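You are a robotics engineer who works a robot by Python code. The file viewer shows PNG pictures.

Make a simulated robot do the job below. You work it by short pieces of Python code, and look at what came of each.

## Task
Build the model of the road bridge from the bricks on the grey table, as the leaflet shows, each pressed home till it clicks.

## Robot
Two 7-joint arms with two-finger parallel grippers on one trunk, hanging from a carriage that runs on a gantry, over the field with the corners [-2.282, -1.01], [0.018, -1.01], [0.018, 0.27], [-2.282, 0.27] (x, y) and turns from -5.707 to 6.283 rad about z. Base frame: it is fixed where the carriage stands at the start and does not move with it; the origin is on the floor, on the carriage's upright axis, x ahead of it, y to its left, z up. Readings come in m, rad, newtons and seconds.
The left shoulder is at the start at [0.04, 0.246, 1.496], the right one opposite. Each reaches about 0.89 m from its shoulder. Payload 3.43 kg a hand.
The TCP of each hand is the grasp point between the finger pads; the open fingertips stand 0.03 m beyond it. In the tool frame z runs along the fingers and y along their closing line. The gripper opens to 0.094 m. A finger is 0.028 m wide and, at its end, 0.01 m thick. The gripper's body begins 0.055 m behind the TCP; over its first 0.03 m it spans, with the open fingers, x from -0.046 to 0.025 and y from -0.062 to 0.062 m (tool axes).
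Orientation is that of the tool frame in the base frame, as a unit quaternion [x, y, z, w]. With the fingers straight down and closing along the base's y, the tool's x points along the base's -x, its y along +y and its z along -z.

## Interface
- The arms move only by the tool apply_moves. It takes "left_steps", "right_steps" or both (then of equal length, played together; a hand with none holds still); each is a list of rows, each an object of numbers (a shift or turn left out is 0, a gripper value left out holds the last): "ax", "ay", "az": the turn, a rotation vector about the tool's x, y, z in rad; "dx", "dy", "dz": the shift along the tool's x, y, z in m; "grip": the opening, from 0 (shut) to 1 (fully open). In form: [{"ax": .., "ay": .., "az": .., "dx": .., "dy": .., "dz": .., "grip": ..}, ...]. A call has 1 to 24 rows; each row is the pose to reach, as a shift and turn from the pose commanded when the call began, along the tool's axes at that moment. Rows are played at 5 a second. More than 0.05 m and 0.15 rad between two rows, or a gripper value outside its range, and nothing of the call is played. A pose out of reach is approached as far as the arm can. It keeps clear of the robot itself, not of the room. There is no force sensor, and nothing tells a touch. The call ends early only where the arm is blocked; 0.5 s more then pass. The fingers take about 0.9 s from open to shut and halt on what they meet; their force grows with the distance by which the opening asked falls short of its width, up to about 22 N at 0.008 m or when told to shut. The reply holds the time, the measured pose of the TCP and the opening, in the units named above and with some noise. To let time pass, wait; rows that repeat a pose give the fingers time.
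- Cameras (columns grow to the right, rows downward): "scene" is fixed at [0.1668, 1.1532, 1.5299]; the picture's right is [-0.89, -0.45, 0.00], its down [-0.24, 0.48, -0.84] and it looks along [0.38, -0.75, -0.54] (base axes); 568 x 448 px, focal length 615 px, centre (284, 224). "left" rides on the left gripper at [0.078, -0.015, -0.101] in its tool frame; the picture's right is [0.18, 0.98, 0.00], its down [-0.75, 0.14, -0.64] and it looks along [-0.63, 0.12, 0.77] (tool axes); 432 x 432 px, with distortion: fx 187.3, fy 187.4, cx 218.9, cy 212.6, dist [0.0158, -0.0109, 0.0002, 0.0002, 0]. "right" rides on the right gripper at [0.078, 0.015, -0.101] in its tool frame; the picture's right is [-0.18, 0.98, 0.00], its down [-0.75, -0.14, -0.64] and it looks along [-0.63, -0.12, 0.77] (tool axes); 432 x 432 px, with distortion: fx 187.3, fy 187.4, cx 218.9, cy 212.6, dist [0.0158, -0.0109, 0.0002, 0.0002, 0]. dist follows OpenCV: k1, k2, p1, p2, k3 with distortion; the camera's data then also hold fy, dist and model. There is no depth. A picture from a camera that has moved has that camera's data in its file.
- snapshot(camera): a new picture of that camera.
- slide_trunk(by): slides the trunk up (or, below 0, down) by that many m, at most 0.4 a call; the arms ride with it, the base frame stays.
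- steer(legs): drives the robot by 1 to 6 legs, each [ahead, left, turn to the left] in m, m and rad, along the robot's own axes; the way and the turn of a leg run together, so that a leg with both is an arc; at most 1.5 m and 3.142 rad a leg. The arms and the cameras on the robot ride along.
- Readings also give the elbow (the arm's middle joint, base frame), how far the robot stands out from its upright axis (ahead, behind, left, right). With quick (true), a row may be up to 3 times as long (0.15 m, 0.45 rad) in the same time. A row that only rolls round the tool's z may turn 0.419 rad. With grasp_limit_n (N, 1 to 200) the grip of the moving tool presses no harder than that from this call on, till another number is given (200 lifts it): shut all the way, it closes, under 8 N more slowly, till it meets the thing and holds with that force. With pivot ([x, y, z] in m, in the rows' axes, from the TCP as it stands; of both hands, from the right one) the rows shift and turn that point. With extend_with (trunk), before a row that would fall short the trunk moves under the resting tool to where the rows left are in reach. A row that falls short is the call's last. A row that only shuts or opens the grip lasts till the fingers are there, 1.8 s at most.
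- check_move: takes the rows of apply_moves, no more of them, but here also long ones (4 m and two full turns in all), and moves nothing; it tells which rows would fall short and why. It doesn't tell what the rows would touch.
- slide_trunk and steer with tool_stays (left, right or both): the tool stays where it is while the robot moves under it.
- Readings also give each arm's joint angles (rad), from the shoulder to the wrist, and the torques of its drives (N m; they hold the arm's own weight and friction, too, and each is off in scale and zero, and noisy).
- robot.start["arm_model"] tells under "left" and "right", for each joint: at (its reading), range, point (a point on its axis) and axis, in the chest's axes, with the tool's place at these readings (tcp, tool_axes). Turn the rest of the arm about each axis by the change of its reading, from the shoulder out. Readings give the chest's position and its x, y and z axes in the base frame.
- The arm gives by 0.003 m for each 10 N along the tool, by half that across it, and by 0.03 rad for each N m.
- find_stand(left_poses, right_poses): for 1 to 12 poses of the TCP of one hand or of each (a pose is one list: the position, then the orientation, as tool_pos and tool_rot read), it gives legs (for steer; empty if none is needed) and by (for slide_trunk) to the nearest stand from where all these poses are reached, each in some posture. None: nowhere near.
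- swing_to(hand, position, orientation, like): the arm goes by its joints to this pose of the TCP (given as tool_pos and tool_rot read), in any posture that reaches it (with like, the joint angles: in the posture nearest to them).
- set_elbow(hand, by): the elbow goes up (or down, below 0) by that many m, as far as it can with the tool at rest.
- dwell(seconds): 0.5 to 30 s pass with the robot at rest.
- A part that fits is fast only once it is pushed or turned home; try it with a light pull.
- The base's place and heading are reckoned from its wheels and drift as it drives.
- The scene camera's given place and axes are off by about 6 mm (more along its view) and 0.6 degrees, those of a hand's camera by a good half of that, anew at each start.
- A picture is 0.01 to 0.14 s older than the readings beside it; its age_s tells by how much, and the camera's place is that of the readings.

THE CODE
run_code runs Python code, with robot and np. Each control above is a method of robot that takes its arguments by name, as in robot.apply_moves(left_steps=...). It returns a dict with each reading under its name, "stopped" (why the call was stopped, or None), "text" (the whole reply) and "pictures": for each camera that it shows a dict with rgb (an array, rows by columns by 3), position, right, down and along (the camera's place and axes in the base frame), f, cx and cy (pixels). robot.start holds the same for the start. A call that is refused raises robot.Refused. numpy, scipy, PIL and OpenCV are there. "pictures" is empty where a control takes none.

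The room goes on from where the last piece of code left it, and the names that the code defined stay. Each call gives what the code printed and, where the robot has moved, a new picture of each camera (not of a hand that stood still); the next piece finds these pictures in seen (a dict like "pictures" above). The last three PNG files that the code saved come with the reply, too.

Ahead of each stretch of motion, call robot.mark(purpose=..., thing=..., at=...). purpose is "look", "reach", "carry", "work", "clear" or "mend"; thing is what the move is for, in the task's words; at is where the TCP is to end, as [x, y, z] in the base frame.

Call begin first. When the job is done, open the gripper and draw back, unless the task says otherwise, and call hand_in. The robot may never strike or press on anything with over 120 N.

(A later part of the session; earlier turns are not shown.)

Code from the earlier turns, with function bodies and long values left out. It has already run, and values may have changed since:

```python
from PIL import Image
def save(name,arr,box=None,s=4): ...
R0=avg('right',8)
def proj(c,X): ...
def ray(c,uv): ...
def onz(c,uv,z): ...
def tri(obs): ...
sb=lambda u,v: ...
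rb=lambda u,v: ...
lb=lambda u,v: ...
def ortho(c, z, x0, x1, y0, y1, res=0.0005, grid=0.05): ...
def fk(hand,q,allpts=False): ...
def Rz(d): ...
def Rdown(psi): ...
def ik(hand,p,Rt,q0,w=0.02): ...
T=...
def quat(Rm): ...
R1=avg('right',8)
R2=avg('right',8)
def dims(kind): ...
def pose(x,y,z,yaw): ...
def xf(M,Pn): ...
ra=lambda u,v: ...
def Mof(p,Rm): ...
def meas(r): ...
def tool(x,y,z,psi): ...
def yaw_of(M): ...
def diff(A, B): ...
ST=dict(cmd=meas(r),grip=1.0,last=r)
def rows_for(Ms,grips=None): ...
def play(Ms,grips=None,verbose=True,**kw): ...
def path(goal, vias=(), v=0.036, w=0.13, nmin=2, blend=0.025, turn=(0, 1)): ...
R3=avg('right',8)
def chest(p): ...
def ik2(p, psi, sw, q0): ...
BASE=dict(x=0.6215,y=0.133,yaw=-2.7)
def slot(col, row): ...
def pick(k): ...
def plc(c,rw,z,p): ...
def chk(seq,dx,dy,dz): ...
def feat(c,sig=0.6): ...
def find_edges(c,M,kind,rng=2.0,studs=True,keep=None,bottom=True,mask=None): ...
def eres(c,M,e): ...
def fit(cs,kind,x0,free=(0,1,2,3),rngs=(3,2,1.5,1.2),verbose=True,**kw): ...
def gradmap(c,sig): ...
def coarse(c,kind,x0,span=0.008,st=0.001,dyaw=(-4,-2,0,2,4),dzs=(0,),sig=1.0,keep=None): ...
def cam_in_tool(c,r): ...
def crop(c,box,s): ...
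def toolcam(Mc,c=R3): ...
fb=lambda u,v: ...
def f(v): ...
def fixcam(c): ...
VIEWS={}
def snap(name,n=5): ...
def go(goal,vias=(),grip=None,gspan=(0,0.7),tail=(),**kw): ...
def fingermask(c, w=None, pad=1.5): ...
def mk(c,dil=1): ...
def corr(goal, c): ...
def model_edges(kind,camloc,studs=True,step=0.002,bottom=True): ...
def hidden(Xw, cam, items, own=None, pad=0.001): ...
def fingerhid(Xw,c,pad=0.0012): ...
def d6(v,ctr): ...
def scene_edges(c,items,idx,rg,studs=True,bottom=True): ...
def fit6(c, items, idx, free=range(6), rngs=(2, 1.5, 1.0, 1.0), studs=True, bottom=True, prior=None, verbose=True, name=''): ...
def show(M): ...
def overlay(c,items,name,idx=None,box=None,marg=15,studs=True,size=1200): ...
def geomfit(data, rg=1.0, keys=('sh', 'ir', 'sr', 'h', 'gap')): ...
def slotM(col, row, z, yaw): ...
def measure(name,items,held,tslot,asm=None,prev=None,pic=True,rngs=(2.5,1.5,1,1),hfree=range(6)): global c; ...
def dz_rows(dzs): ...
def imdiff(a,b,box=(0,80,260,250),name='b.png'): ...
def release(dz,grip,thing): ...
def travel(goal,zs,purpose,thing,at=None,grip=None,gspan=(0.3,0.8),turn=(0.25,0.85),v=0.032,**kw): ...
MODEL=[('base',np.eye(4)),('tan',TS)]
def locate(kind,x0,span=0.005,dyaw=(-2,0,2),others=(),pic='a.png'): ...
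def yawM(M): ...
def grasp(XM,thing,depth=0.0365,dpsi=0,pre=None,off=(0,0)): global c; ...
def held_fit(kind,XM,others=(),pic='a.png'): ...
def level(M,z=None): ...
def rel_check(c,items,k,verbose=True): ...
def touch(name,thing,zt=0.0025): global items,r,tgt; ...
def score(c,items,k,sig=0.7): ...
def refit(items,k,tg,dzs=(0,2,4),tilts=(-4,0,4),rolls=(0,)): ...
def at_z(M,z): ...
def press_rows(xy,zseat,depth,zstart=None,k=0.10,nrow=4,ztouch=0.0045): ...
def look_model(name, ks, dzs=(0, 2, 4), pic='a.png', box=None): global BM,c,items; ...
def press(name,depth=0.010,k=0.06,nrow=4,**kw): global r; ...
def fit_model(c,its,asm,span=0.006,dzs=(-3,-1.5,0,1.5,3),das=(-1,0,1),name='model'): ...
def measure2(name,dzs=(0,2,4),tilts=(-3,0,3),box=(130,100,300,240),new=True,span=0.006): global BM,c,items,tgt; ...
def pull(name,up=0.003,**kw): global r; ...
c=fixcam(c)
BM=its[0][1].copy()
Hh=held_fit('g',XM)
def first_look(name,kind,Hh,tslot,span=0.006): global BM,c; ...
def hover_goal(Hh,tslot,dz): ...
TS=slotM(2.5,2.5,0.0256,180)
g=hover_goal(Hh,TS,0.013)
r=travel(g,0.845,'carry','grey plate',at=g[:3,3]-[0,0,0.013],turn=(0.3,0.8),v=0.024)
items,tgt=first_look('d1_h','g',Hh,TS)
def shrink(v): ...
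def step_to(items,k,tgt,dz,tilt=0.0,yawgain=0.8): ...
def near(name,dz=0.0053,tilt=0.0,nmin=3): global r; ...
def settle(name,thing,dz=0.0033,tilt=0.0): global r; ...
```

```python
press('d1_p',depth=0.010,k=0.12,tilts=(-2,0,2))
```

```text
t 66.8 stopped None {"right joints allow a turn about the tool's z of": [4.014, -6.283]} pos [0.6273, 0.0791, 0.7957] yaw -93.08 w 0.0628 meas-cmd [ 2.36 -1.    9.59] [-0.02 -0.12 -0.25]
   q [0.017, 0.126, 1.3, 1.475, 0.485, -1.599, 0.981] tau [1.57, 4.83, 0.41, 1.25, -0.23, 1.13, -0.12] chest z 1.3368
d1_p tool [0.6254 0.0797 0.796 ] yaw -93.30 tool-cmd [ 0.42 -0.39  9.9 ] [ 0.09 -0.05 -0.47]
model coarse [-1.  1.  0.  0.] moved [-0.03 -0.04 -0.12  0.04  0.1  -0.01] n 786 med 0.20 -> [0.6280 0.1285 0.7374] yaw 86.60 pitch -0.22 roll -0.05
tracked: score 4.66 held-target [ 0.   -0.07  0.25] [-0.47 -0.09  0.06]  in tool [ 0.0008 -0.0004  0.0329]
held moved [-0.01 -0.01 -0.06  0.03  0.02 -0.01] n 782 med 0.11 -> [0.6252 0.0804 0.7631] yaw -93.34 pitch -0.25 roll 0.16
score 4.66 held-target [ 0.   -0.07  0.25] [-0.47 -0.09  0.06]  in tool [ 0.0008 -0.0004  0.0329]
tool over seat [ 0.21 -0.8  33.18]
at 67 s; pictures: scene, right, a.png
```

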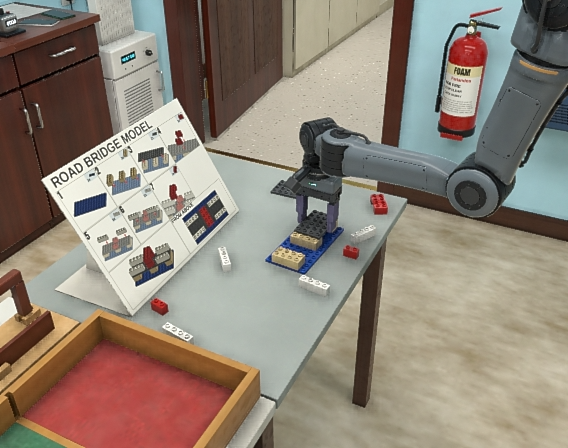

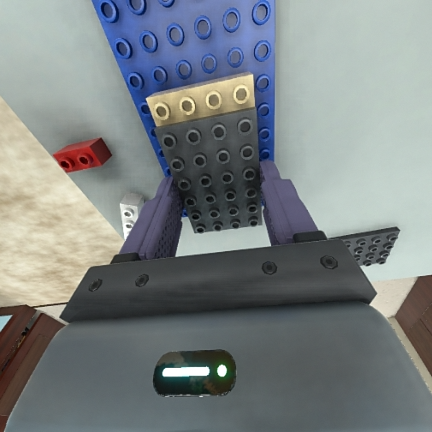

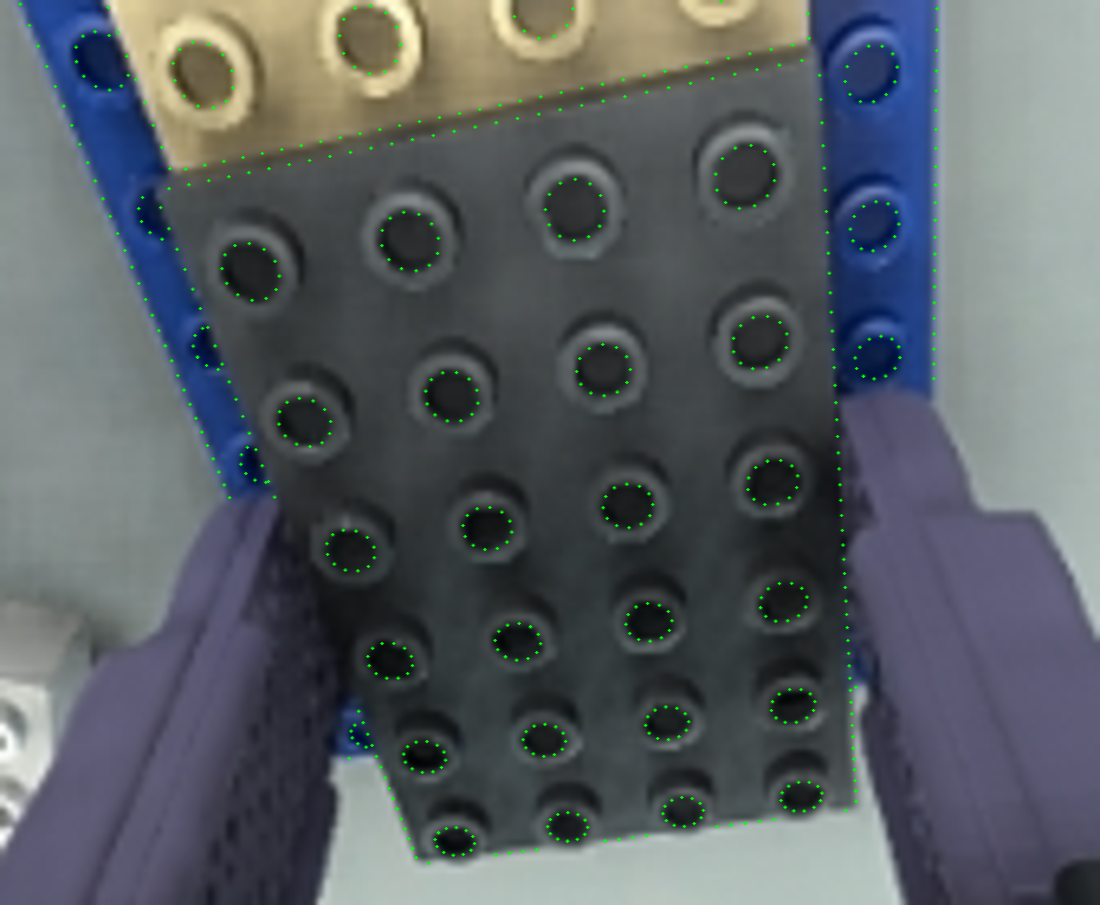

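```python
pull('d1_f')
```

```text
t 67.7 stopped None {"right joints allow a turn about the tool's z of": [2.967, -5.585]} pos [0.6273, 0.079, 0.7995] yaw -92.76 w 0.063 meas-cmd [ 0.97 -0.73  0.39] [ 0.06 -0.04  0.07]
   q [0.012, 0.127, 1.292, 1.485, 0.485, -1.609, 0.979] tau [3.49, 12.31, 0.7, 9.71, -0.06, -0.02, -0.14] chest z 1.3364
d1_f tool [0.626  0.0795 0.7986] yaw -92.66 tool-cmd [-0.35 -0.23 -0.53] [ 0.04 -0.08  0.17]
model coarse [1. 0. 3. 1.] moved [-0.03 -0.07 -0.06 -0.08  0.02  0.02] n 796 med 0.21 -> [0.6282 0.1283 0.7399] yaw 87.25 pitch -0.11 roll -0.20
tracked: score 4.62 held-target [ 0.07 -0.07  0.26] [-0.44 -0.01  0.05]  in tool [ 0.0008 -0.0003  0.0329]
at 68 s; pictures: scene, a.png
```

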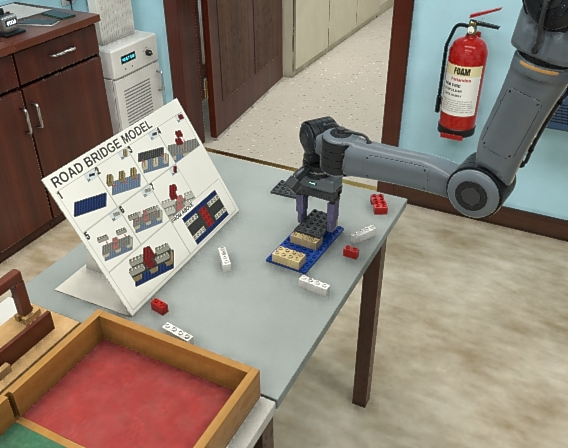

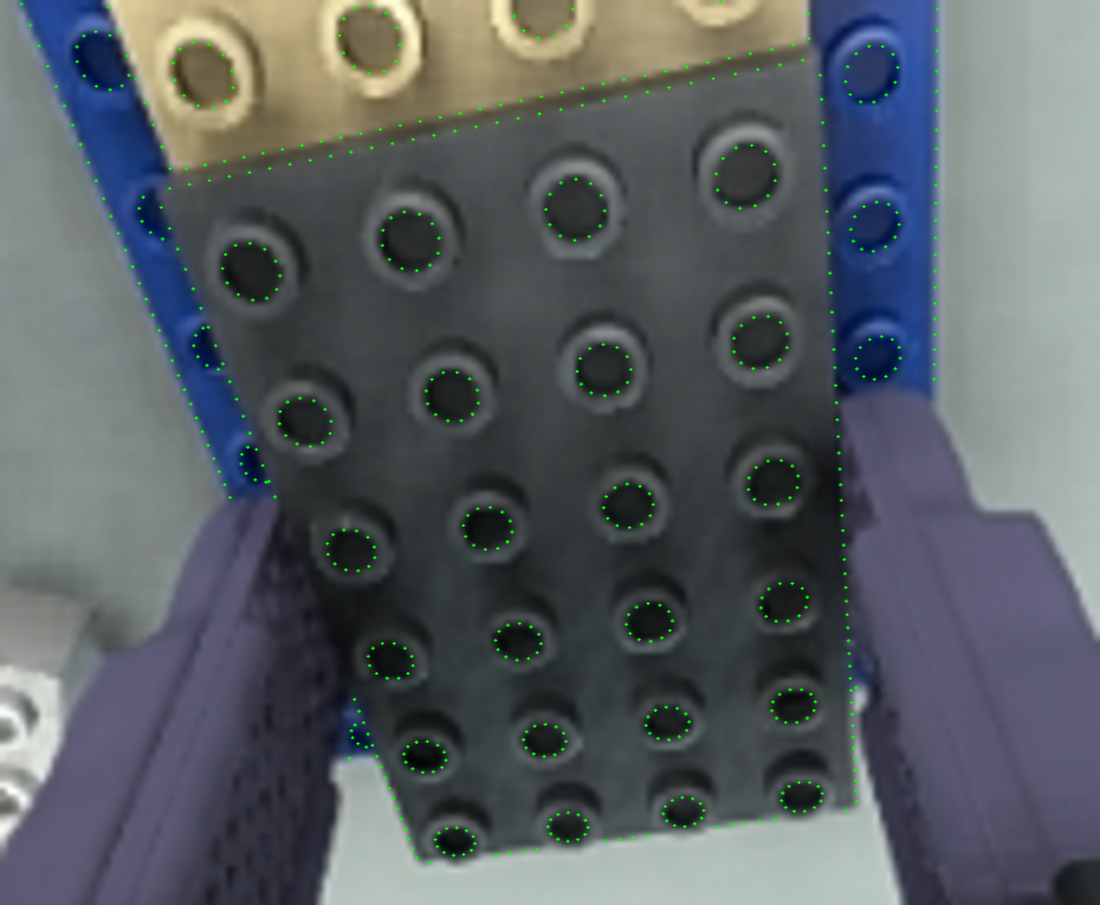

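```python
MODEL.append(('g',TS))
r=release(-0.0036,0.81,'grey plate')
cs=c; c=VIEWS['d1_h']; XG2=locate('g',[0.753,-0.065,0.737,1.5],span=0.012,dyaw=(-2,0,2)); c=cs
x2,y2=XG2[:2,3]; a2=yawM(XG2); C=ST['cmd']
seq=[at_z(C,0.845),tool(x2,y2,0.845,a2),tool(x2,y2,0.805,a2),tool(x2,y2,0.768,a2),tool(x2,y2,0.845,a2),tool(0.63,0.176,0.845,-93),tool(0.63,0.176,0.78,-93)]
print(robot.check_move(right_steps=rows_for(seq))['text'])
```

```text
t 68.5 stopped None {"right joints allow a turn about the tool's z of": [2.967, -5.76]} pos [0.626, 0.0794, 0.795] yaw -92.76 w 0.0759 meas-cmd [-0.33 -0.33 -0.51] [ 0.06 -0.04  0.07]
   q [0.016, 0.124, 1.299, 1.48, 0.483, -1.6, 0.976] tau [2.41, 11.07, 0.13, 9.88, 0.04, -0.05, -0.07] chest z 1.3366
g moved [-4.47  5.22  4.45 -0.22  0.08 -0.29] n 134 med 0.13 -> [0.7784 -0.0979 0.7195] yaw 1.53 pitch 0.09 roll -0.21
right hand would fall short: row 3, 4, 5 (row 3: the arm is stretched; short by 0.039 m and 0.0 rad; another posture of the arm reaches the last pose; with extend_with the robot looks for a place from which the rows are in reach)
at 69 s; pictures: scene, right, a.png
```

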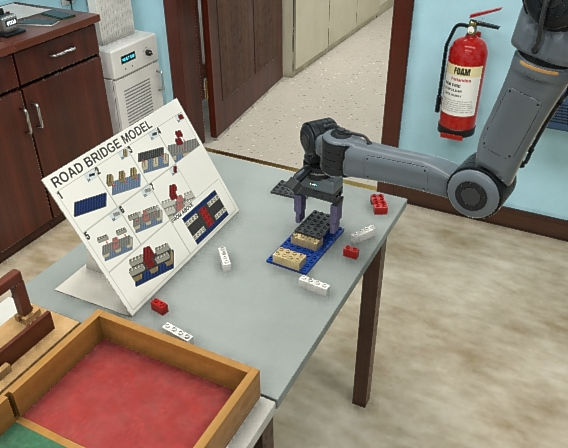

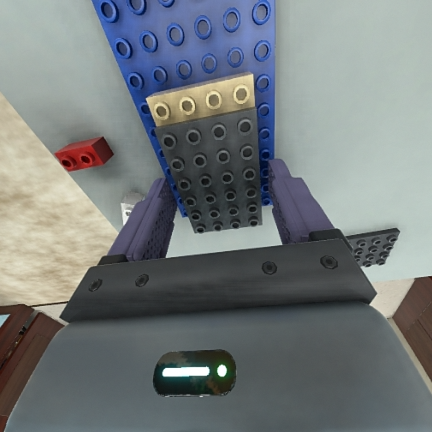

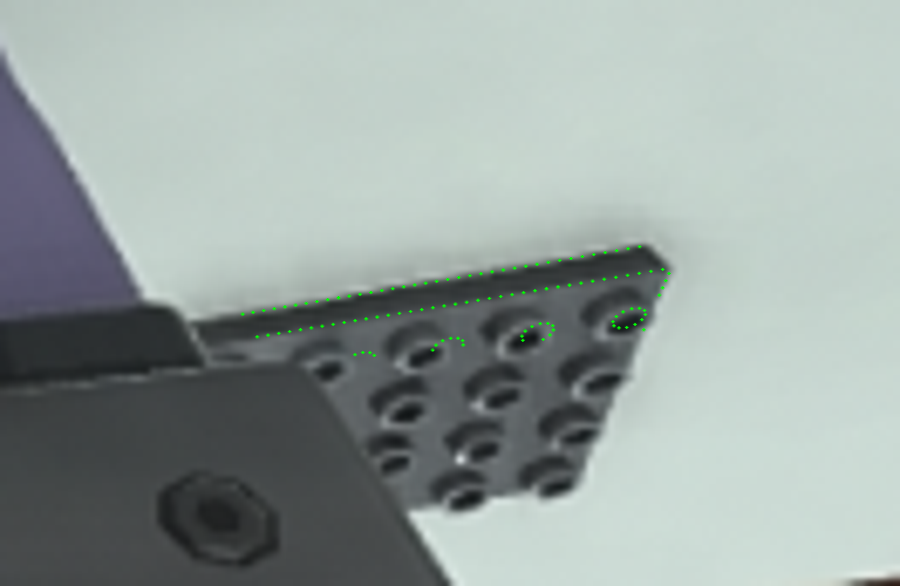

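```python
def locate_flat(cc,kind,x0,span=0.012,dyaw=(-4,-2,0,2,4),pic=None):
    x=coarse(cc,kind,x0,span=span,dyaw=dyaw)
    it,_=fit6(cc,[(kind,pose(*x))],[0],studs=False,free=(0,1,5),rngs=(2.5,1.5,1.2),name=kind)
    if pic: overlay(cc,it,pic,marg=25,size=700)
    return it[0][1]
cR1=fixcam(R1); cR1['w']=0.094; cR0=fixcam(R0); cR0['w']=0.094
locate_flat(cR0,'g',[0.75,-0.065,0.737,1.5]); locate_flat(cR1,'g',[0.753,-0.065,0.737,1.5],pic='a.png')
XG2=locate_flat(fixcam(VIEWS['d1_h']),'g',[0.753,-0.065,0.737,1.5],pic='b.png')
x2,y2=XG2[:2,3]; a2=yawM(XG2); C=ST['cmd']
for dz in (0,0.02,0.04):
    seq=[at_z(C,0.845),tool(x2,y2,0.845,a2),tool(x2,y2,0.805+dz,a2),tool(x2,y2,0.768+dz,a2),tool(x2,y2,0.845,a2),tool(0.63,0.176,0.845,-93),tool(0.63,0.176,0.78,-93)]
    print(robot.check_move(right_steps=rows_for(seq))['text'])
```

```text
g moved [3.33 0.59 0.   0.   0.   0.58] n 170 med 0.10 -> [0.7633 -0.0744 0.7370] yaw 2.08 pitch 0.00 roll 0.00
g moved [ 2.83 -1.59  0.    0.    0.    0.44] n 206 med 0.12 -> [0.7628 -0.0736 0.7370] yaw 1.94 pitch 0.00 roll 0.00
g moved [-0.5  -0.57  0.    0.    0.    2.06] n 66 med 0.22 -> [0.7605 -0.0766 0.7370] yaw 1.56 pitch 0.00 roll 0.00
right hand would fall short: row 4 (row 4: the arm is stretched; short by 0.029 m and 0.0 rad; another posture of the arm reaches the last pose; with extend_with the robot looks for a place from which the rows are in reach)
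right hand would fall short: row 4 (row 4: the arm is stretched; short by 0.011 m and 0.0 rad; another posture of the arm reaches the last pose; with extend_with the robot looks for a place from which the rows are in reach)
every row is in reach
at 69 s; pictures: scene, a.png, b.png
```

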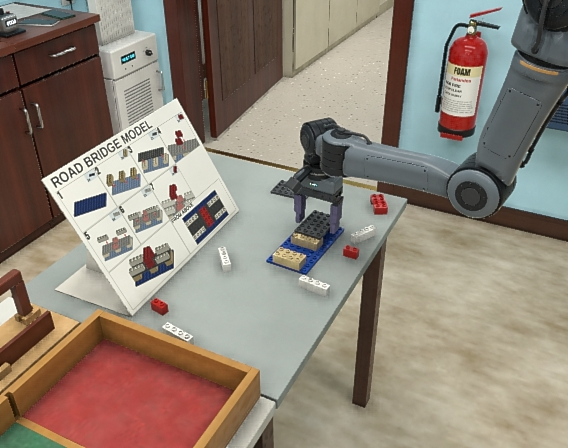

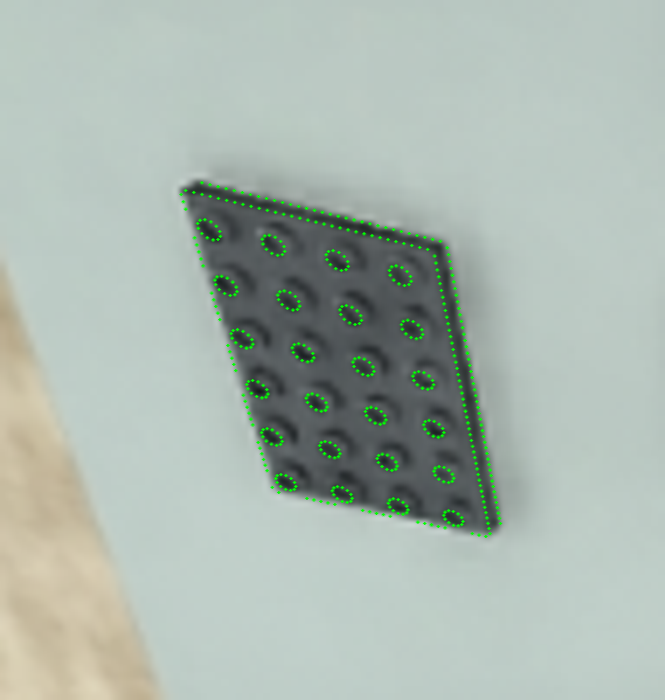

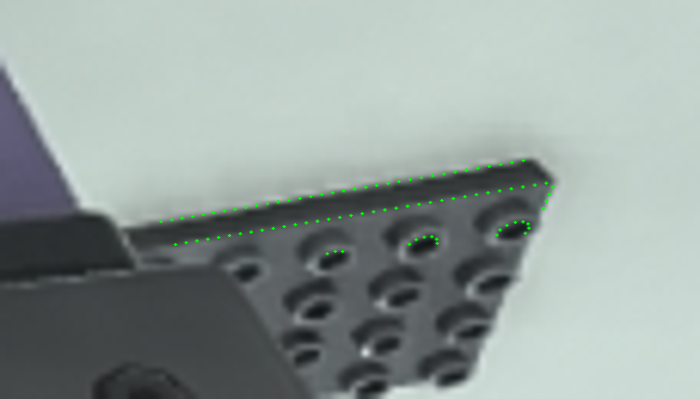

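```python
V=lambda n:fixcam(VIEWS[n])
PARTS={}
ims=[]
for nm,kind,view,x0 in (('ra','r','p2_h',[0.527,0.121,0.737,0]),('rb','r','tB_h',[0.795,0.447,0.737,-5]),('w1','w','p1_h',[0.553,0.26,0.737,-4]),('w2','w','p3_h',[0.524,0.044,0.737,62]),('w3','w','tA_h',[0.762,0.258,0.737,-53]),('w4','w','tB_h',[0.712,0.498,0.737,-9])):
    cc=V(view); PARTS[nm]=locate_flat(cc,kind,x0,span=0.012,dyaw=(-8,-4,0,4,8))
    im=overlay(cc,[(kind,PARTS[nm])],None,marg=20,size=400); o=np.zeros((400,400,3),np.uint8); o[:im.shape[0],:im.shape[1]]=im[:400,:400]; ims.append(o)
PARTS['R']=locate_flat(cR0,'R',[0.536,-0.095,0.737,-62],dyaw=(-8,-4,0,4,8),pic='b.png')
Image.fromarray(np.vstack([np.hstack(ims[:3]),np.hstack(ims[3:])])).save('a.png')
```

```text
r moved [0.14 0.21 0.   0.   0.   1.46] n 55 med 0.09 -> [0.5261 0.1202 0.7370] yaw -2.54 pitch 0.00 roll 0.00
r moved [ 0.62 -0.24  0.    0.    0.   -1.14] n 88 med 0.15 -> [0.7916 0.4508 0.7370] yaw -10.14 pitch 0.00 roll 0.00
w moved [-0.1  -0.3   0.    0.    0.   -1.72] n 83 med 0.10 -> [0.5519 0.2597 0.7370] yaw -5.72 pitch 0.00 roll 0.00
w moved [ 0.28 -0.15  0.    0.    0.    1.35] n 52 med 0.10 -> [0.5263 0.0449 0.7370] yaw 63.35 pitch 0.00 roll 0.00
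w moved [-0.96  1.02  0.    0.    0.    0.48] n 120 med 0.27 -> [0.7580 0.2630 0.7370] yaw -48.52 pitch 0.00 roll 0.00
w moved [ 0.26 -0.26  0.    0.    0.   -0.31] n 94 med 0.11 -> [0.7143 0.5007 0.7370] yaw -9.31 pitch 0.00 roll 0.00
R moved [-0.06 -0.36  0.    0.    0.    0.95] n 160 med 0.19 -> [0.5399 -0.0964 0.7370] yaw -61.05 pitch 0.00 roll 0.00
at 69 s; pictures: b.png, a.png
```

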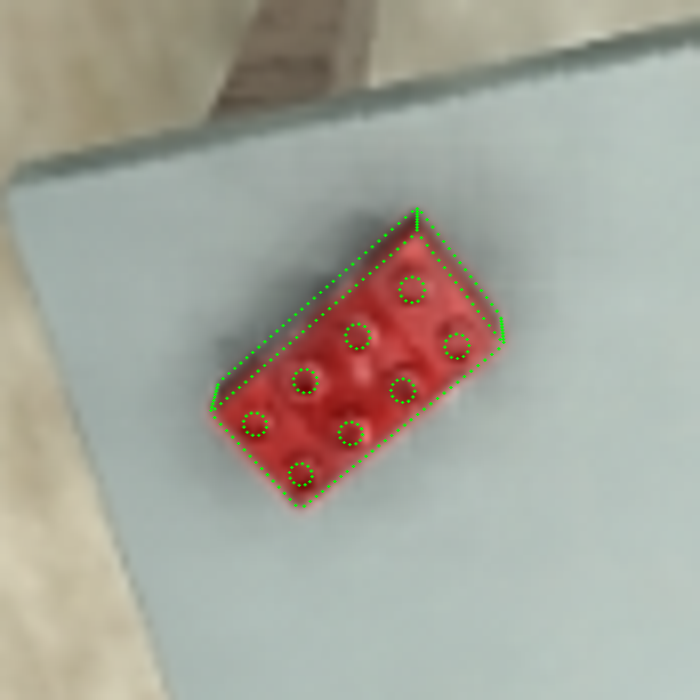

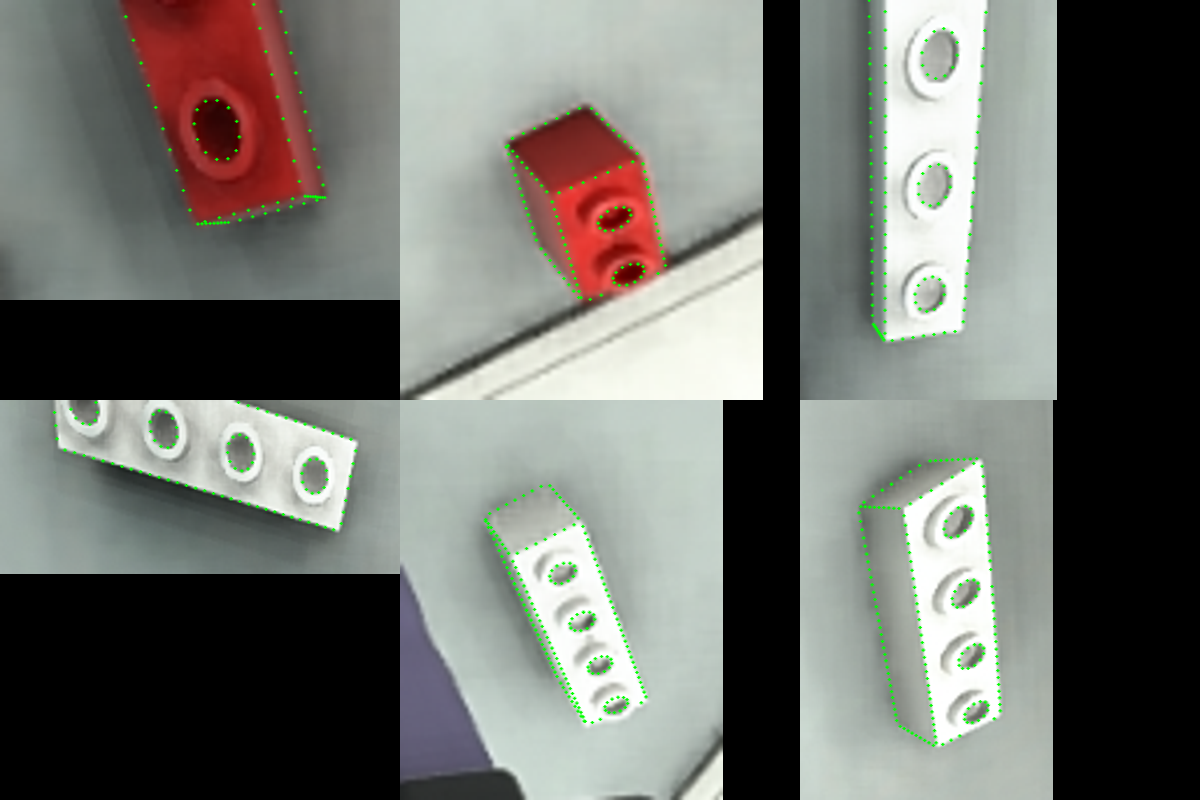

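```python
for k,M in PARTS.items(): T[k]=(M[0,3],M[1,3],0.777,yawM(M))
T['w2']=T['w2'][:3]+(T['w2'][3]-180,); T['g2']=(0.762,-0.0755,0.769,1.7)
BASE.update(x=0.628,y=0.129,yaw=-3.1)
def pick(k,hz=0.85): x,y,z,p=T[k]; return [(x,y,hz,p),(x,y,z,p),(x,y,hz,p)]
def plc(cc,rw,z,p,hz=0.862): x,y=slot(cc,rw); return [(x,y,hz,p),(x,y,z,p),(x,y,hz,p)]
for dz in (0.0,0.045,0.06,0.10):
    print('--',dz)
    print(' g2',chk(pick('g2')+plc(8.5,2.5,0.79,-93,0.845),0,0,dz))
    print(' ra',chk(pick('ra')+plc(5.5,1,0.80,-93),0,0,dz))
    print(' rb',chk(pick('rb')+plc(5.5,4,0.80,-93),0,0,dz))
    print(' w4',chk(pick('w4')+plc(9.5,4,0.80,-93),0,0,dz))
    print(' w3',chk(pick('w3')+plc(1.5,4,0.80,-93),0,0,dz))
    print(' w1',chk(pick('w1')+plc(9.5,1,0.80,-93),0,0,dz))
    print(' w2',chk(pick('w2')+plc(1.5,1,0.80,-93),0,0,dz))
    print(' R',chk(pick('R')+plc(5.5,2.5,0.82,-3,0.875),0,0,dz))
save('a.png',VIEWS['tB_h']['rgb'],(300,130,432,330),6)
save('b.png',R2['rgb'],(0,100,160,280),6)
save('c.png',R3['rgb'],(0,190,160,350),6)
```

```text
-- 0.0
 g2 short: row 2 (row 2: the arm is stretched; short by 0.031 m and 0.0 rad; another posture of the arm reaches 
 ra short: row 3, 4 (row 3: the arm would meet the robot's body; short by 0.003 m and 0.0 rad; another posture o
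 rb short: row 2, 3 (row 2: the arm is stretched; short by 0.07 m and 0.0 rad; another posture of the arm reache
 w4 
 w3 
 w1 
 w2 
 R short: row 4, 6 (row 4: the arm would meet the robot's body; short by 0.042 m and 0.175 rad; another posture
-- 0.045
 g2 
 ra short: row 1, 2, 3, 4, 5 (row 1: the arm would meet the robot's body; short by 0.035 m and 0.367 rad; anothe
 rb short: row 2 (row 2: the arm is stretched; short by 0.024 m and 0.0 rad; another posture of the arm reaches 
 w4 
 w3 
 w1 
 w2 
 R short: row 4, 5, 6 (row 4: the arm would meet the robot's body; short by 0.151 m and 0.628 rad; another post
-- 0.06
 g2 
 ra short: row 1, 2, 3, 4 (row 1: the arm would meet the robot's body; short by 0.042 m and 0.419 rad; another p
 rb short: row 2 (row 2: the arm is stretched; short by 0.009 m and 0.0 rad; another posture of the arm reaches 
 w4 
 w3 
 w1 
 w2 
 R short: row 4, 5, 6 (row 4: the arm would meet the robot's body; short by 0.185 m and 0.768 rad; another post
-- 0.1
 g2 short: row 4 (row 4: joint 6 at its end (1 is at the shoulder); short by 0.02 m and 0.105 rad; another postu
 ra short: row 1, 2, 3, 4, 6 (row 1: the arm would meet the robot's body; short by 0.063 m and 0.524 rad; anothe
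 rb short: row 4, 6 (row 4: joint 6 at its end (1 is at the shoulder); short by 0.069 m and 0.279 rad; another p
 w4 short: row 4, 6 (row 4: joint 6 at its end (1 is at the shoulder); short by 0.084 m and 0.401 rad; another p
 w3 short: row 4, 6 (row 4: joint 6 at its end (1 is at the shoulder); short by 0.047 m and 0.157 rad; another p
 w1 short: row 1, 2, 3, 4, 6 (row 1: the arm would meet the robot's body; short by 0.03 m and 0.175 rad; another
 w2 short: row 1, 3, 4, 6 (row 1: joint 6 at its end (1 is at the shoulder); short by 0.021 m and 0.052 rad; ano
 R short: row 1, 3, 4, 5, 6 (row 1: the arm would meet the robot's body; short by 0.025 m and 0.052 rad; anothe
at 69 s; pictures: scene, a.png, b.png, c.png
```

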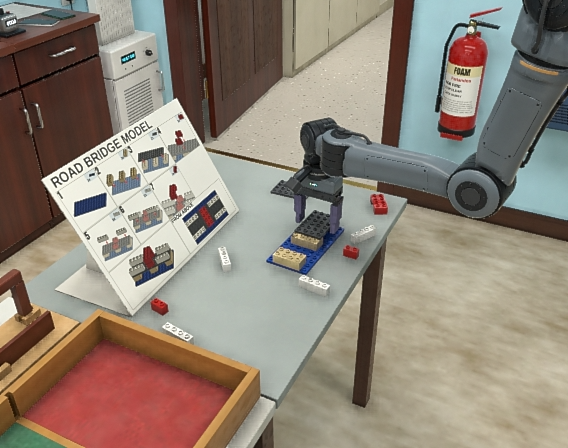

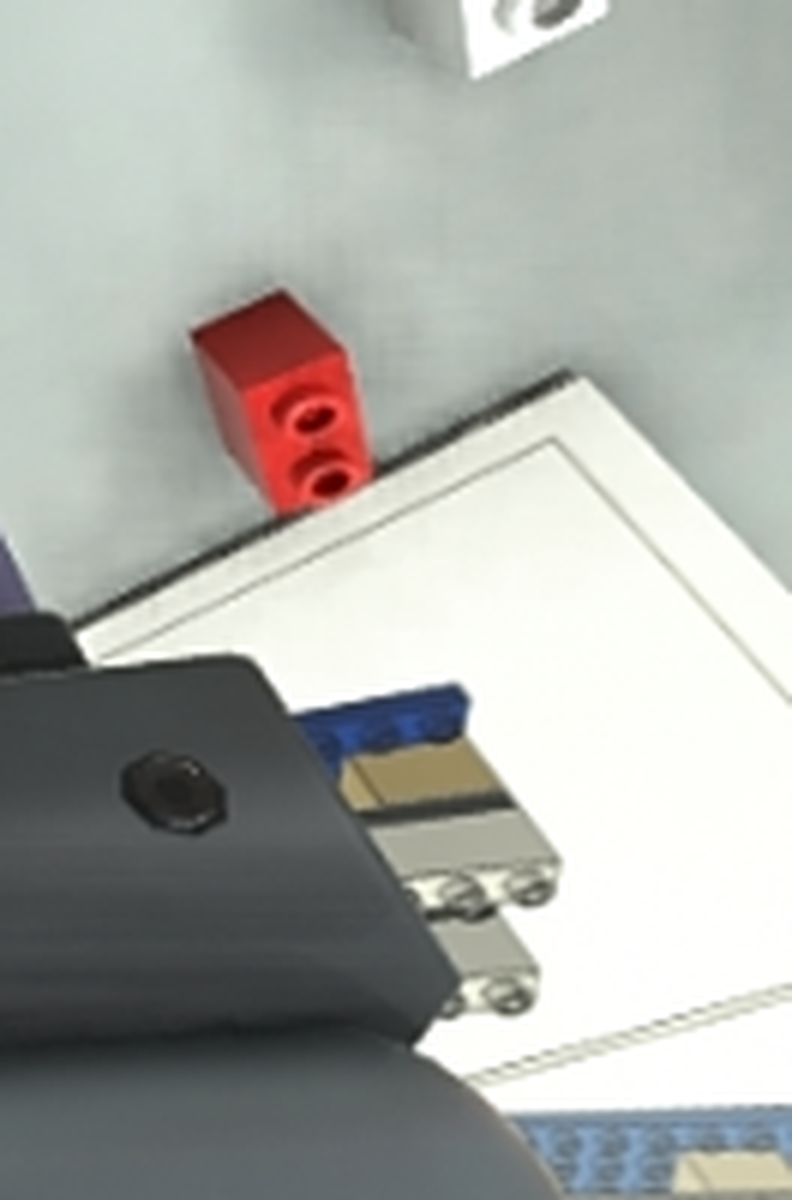

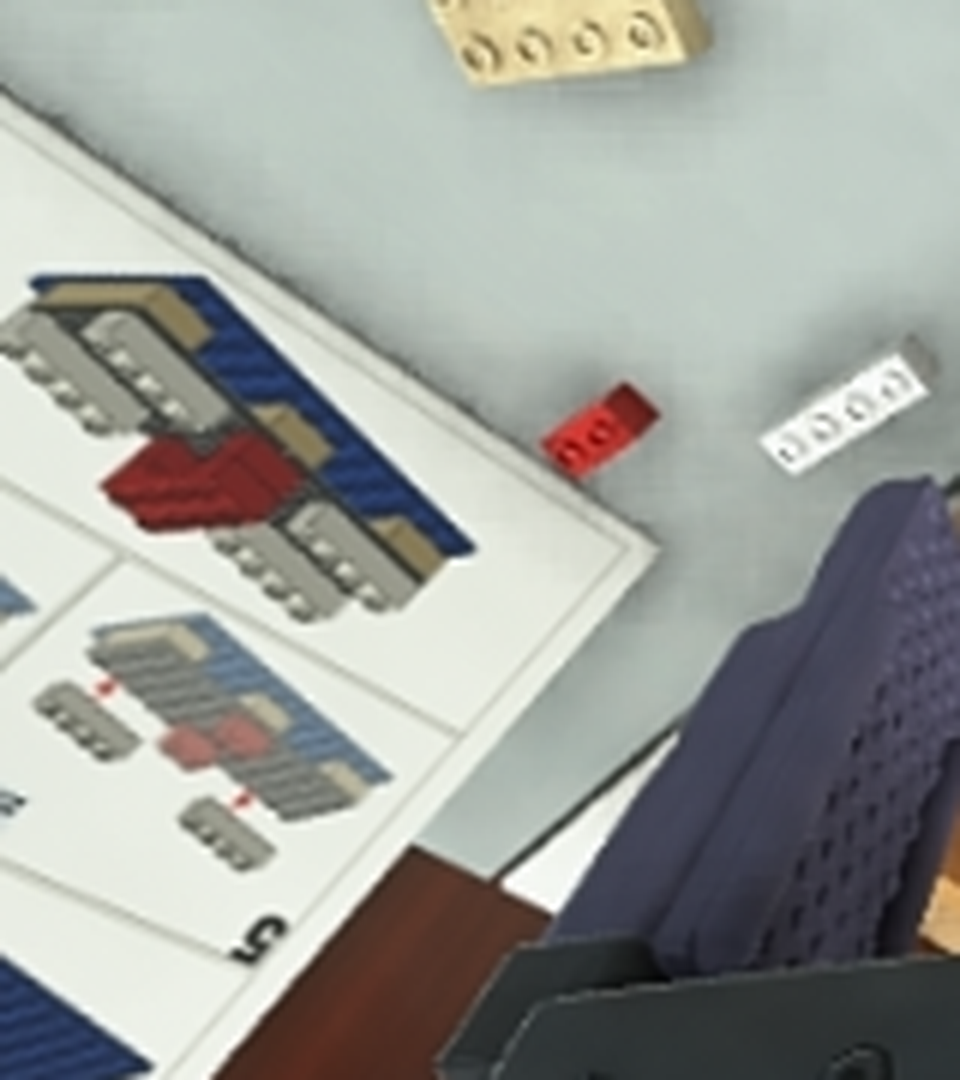

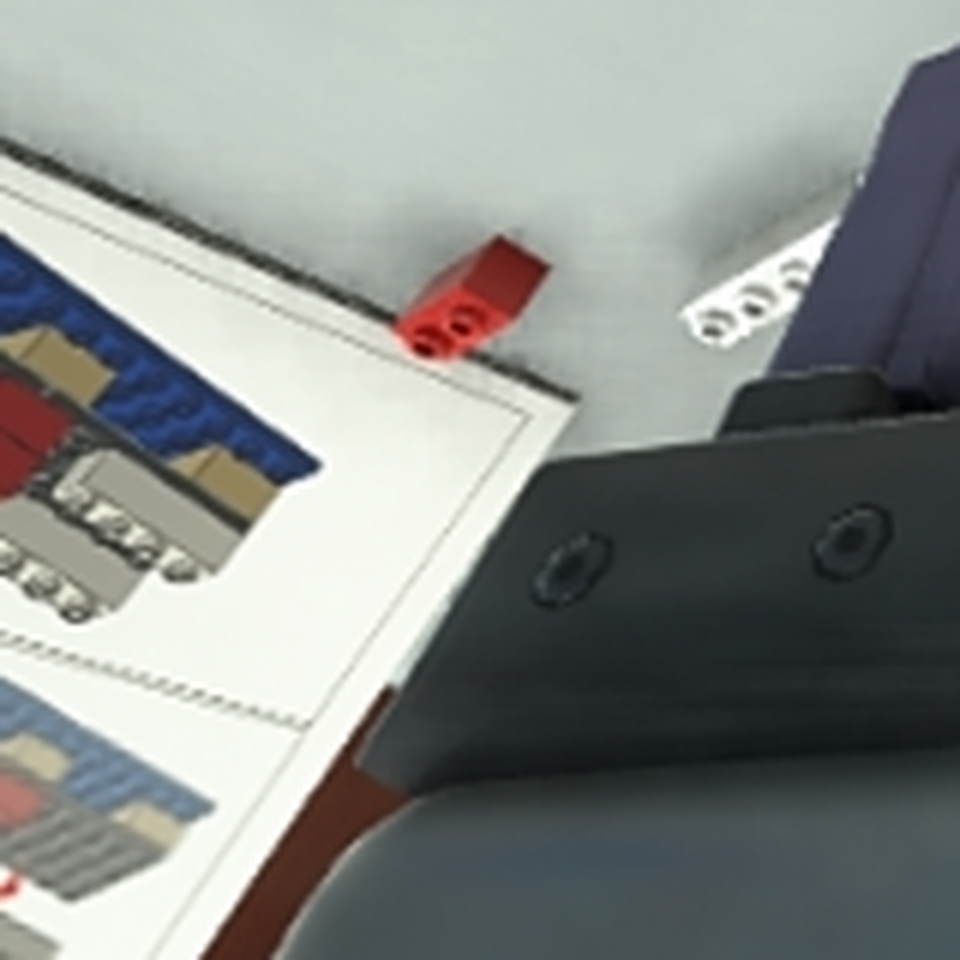

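```python
def trunk(by):
    r=robot.slide_trunk(by=by); ST['cmd'][2,3]+=by; ST['last']=r
    print('trunk',r['stopped'],r['right_tool_pos'],r['chest position'],*diff(meas(r),ST['cmd'])); return r
r=travel(tool(0.762,-0.0755,0.855,1.7),0.85,'reach','grey plate',at=[0.762,-0.0755,0.77],turn=(0.22,1.0),v=0.024)
r=trunk(-0.05)
c=snap('g2_h')
XM=locate('g',[0.762,-0.0755,0.737,1.7])
```

```text
t 72.4 stopped None {"right joints allow a turn about the tool's z of": [4.363, -3.316]} pos [0.7625, -0.0762, 0.8541] yaw 1.60 w 0.0759 meas-cmd [ 0.5 -0.7 -0.9] [ 0.23  0.   -0.1 ]
   q [-0.087, 0.789, 1.634, 0.651, -0.358, -1.436, -0.148] tau [-0.72, 21.6, 1.1, 9.62, -0.03, -0.17, -0.07] chest z 1.3366
trunk None [0.7627, -0.0754, 0.805] [-0.0302, 0.2565, 1.2888] [0.7 0.1 0. ] [ 0.35 -0.11 -0.21]
g2_h tool [ 0.7619 -0.0758  0.8051] yaw 1.49 tool-cmd [-0.08 -0.28  0.12] [ 0.22  0.02 -0.21]
g moved [-0.09  0.03  0.27 -0.    0.1  -0.01] n 789 med 0.10 -> [0.7623 -0.0749 0.7374] yaw 1.91 pitch 0.10 roll 0.00
at 74 s; pictures: scene, right, left, a.png
```

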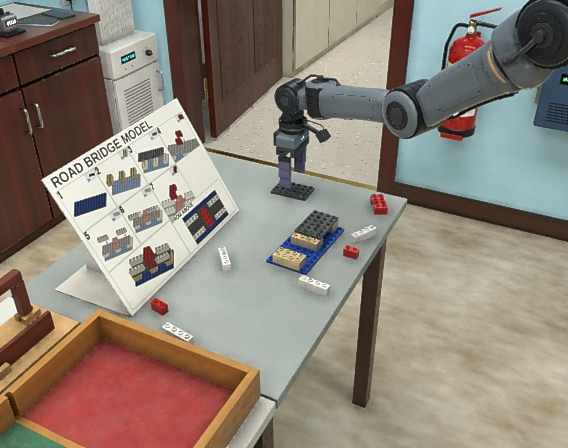

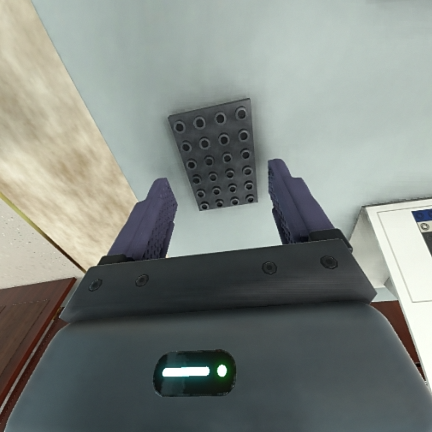

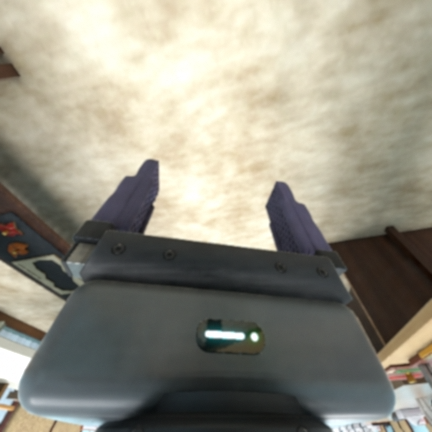

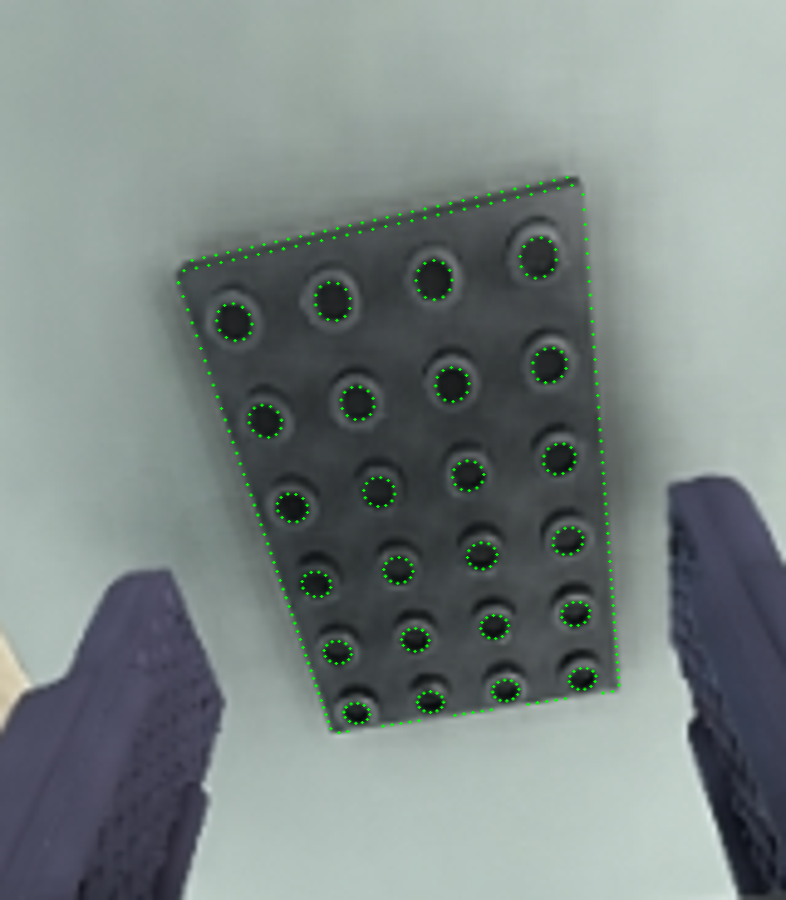

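```python
r=grasp(XM,'grey plate',depth=0.0328,pre=0.79,off=(-0.002,0))
Hh=held_fit('g',XM)
assert 0.061<r['right_width']<0.065 and Hh[2,3]<0.0350
TS=slotM(8.5,2.5,0.0256,180)
g=hover_goal(Hh,TS,0.0145)
r=travel(g,0.848,'carry','grey plate',at=g[:3,3]-[0,0,0.0145],turn=(0.1,0.8),v=0.026)
items,tgt=first_look('d2_h','g',Hh,TS)
rel_check(c,items,4)
```

```text
t 75.7 stopped None {"right joints allow a turn about the tool's z of": [4.014, -2.967]} pos [0.7615, -0.0752, 0.7715] yaw 2.18 w 0.0628 meas-cmd [ 1.16 -0.5   1.47] [ 0.22 -0.2   0.06]
   q [-0.096, 0.85, 1.59, 0.44, -0.288, -1.276, -0.204] tau [-1.62, 20.9, 0.85, 8.18, 0.18, -0.05, -0.12] chest z 1.2887
g_36 tool [ 0.7615 -0.0757  0.77  ] yaw 2.14 tool-cmd [ 1.13 -1.05 -0.  ] [ 0.18 -0.06  0.02]
held moved [ 0.08 -0.03 -0.08 -0.04 -0.22  0.01] n 786 med 0.10 -> [0.7628 -0.0760 0.7371] yaw 2.10 pitch -0.12 roll -0.05
in tool [-0.0013 -0.0003  0.0329]
t 80.1 stopped None {"right joints allow a turn about the tool's z of": [2.269, -1.571]} pos [0.6304, 0.1776, 0.8085] yaw -92.75 w 0.0628 meas-cmd [-0.44  0.1  -1.54] [ 0.   -0.   -0.05]
   q [-0.033, 0.133, 1.016, 1.676, 0.471, -1.794, 1.279] tau [4.57, 10.17, 1.53, 9.64, -0.08, -0.07, -0.14] chest z 1.2887
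d2_h tool [0.6296 0.1778 0.8088] yaw -92.69 tool-cmd [-1.24  0.29 -1.25] [ 0.23 -0.02  0.02]
model coarse [-2.  0.  0.  0.] moved [ 0.05 -0.11 -0.32 -0.08 -0.12 -0.03] n 542 med 0.16 -> [0.6263 0.1285 0.7365] yaw 87.27 pitch -0.06 roll -0.17
held moved [-0.05 -0.09 -0.02 -0.04 -0.03  0.02] n 770 med 0.11 -> [0.6292 0.1765 0.7758] yaw -92.71 pitch 0.15 roll 0.04
held-target [ 0.68  0.12 13.64] [0.1  0.13 0.01]  in tool [-0.0014 -0.0004  0.033 ]
part 4 g off its nominal place by [ 0.96 -0.11  1.54] [-0.55  0.5   0.09]
at 80 s; pictures: scene, right, a.png, b.png
```

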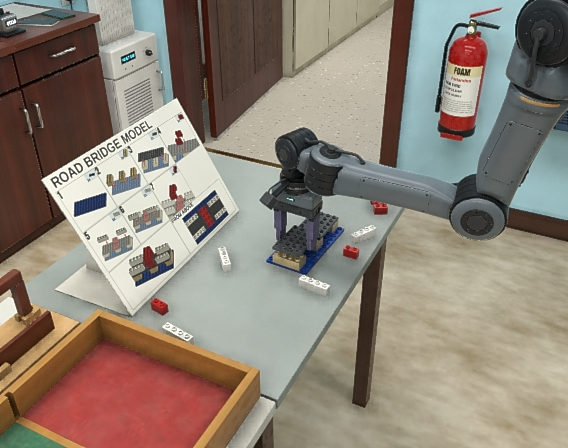

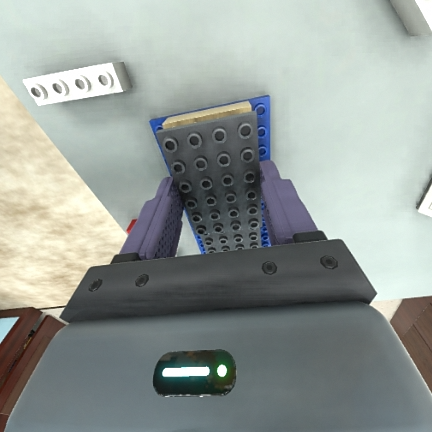

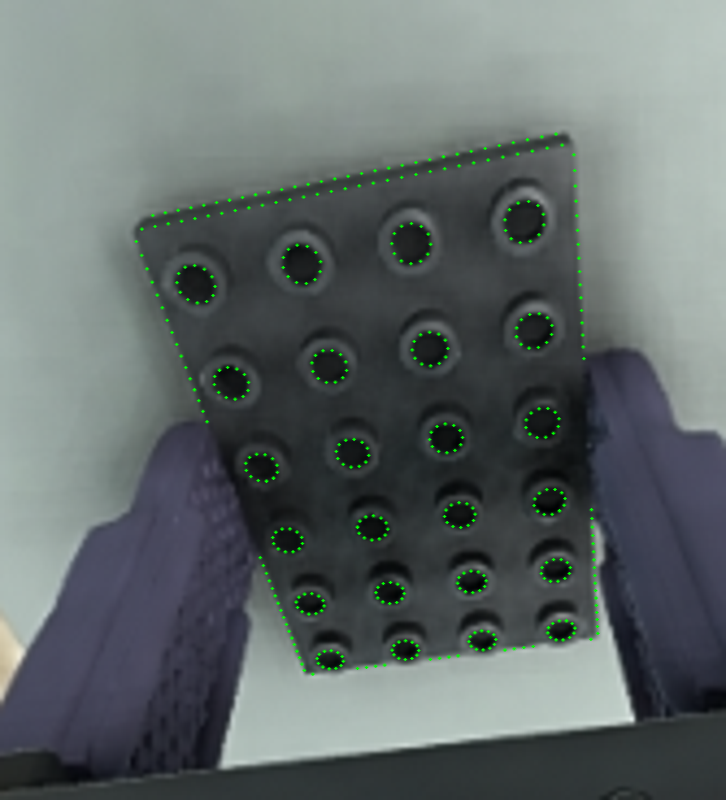

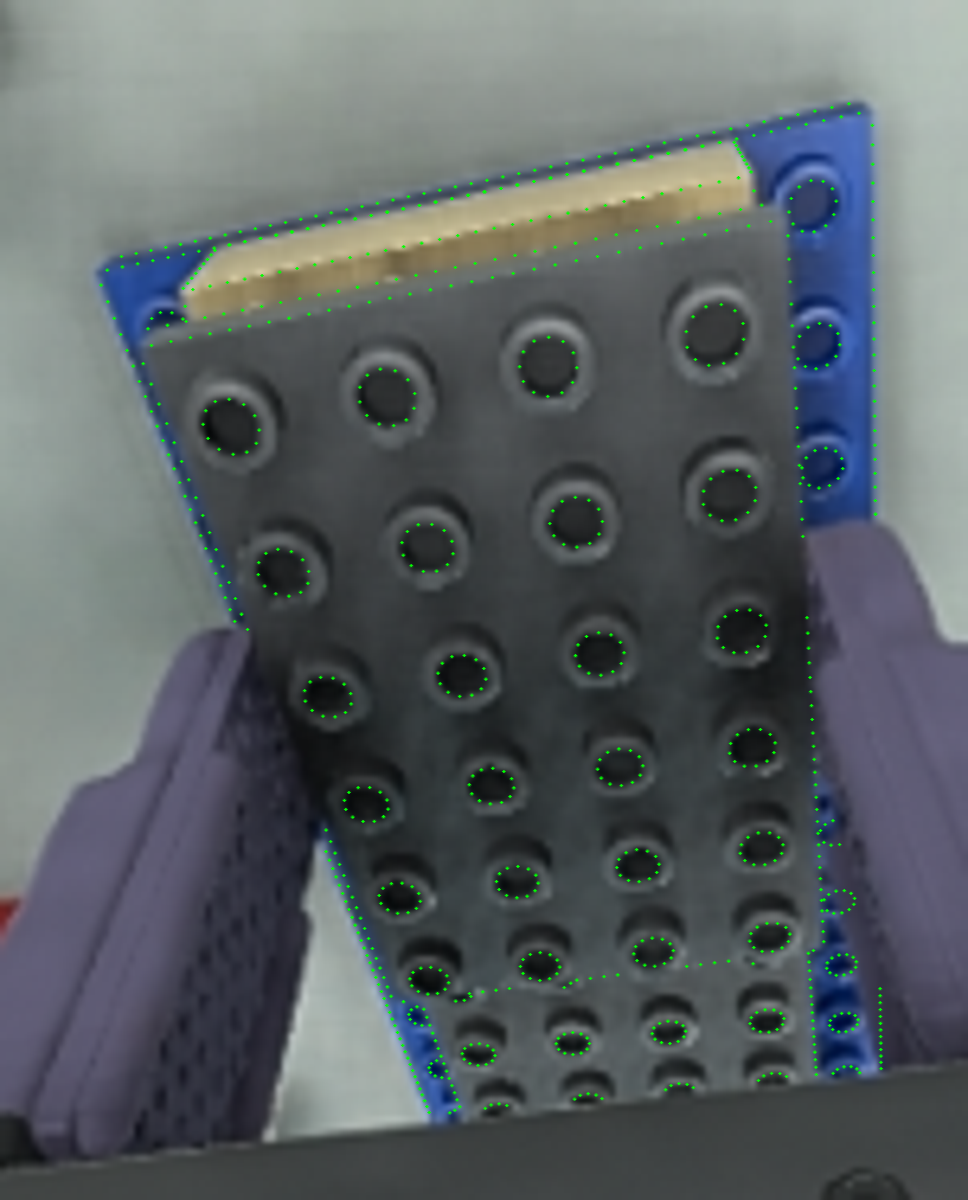

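```python
near('d2_n',dz=0.0073)
```

```text
t 81.1 stopped None {"right joints allow a turn about the tool's z of": [2.269, -1.571]} pos [0.6293, 0.1765, 0.802] yaw -92.75 w 0.0628 meas-cmd [-1.05 -0.91 -1.7 ] [-0.   -0.16 -0.04]
   q [-0.03, 0.126, 1.019, 1.663, 0.471, -1.775, 1.276] tau [4.45, 10.17, 1.15, 9.85, 0.04, -0.04, -0.08] chest z 1.2887
d2_n tool [0.6289 0.1785 0.8034] yaw -92.71 tool-cmd [-1.48  1.11 -0.26] [ 0.19 -0.02  0.01]
model coarse [0.  1.  1.5 0. ] moved [ 0.    0.02  0.02  0.03 -0.02  0.  ] n 530 med 0.16 -> [0.6267 0.1289 0.7375] yaw 87.31 pitch 0.04 roll -0.22
tracked: score 4.22 held-target [-0.34  0.37  7.44] [0.19 0.07 0.02]  in tool [-0.0014 -0.0003  0.0329]
at 81 s; pictures: scene, right, a.png
```

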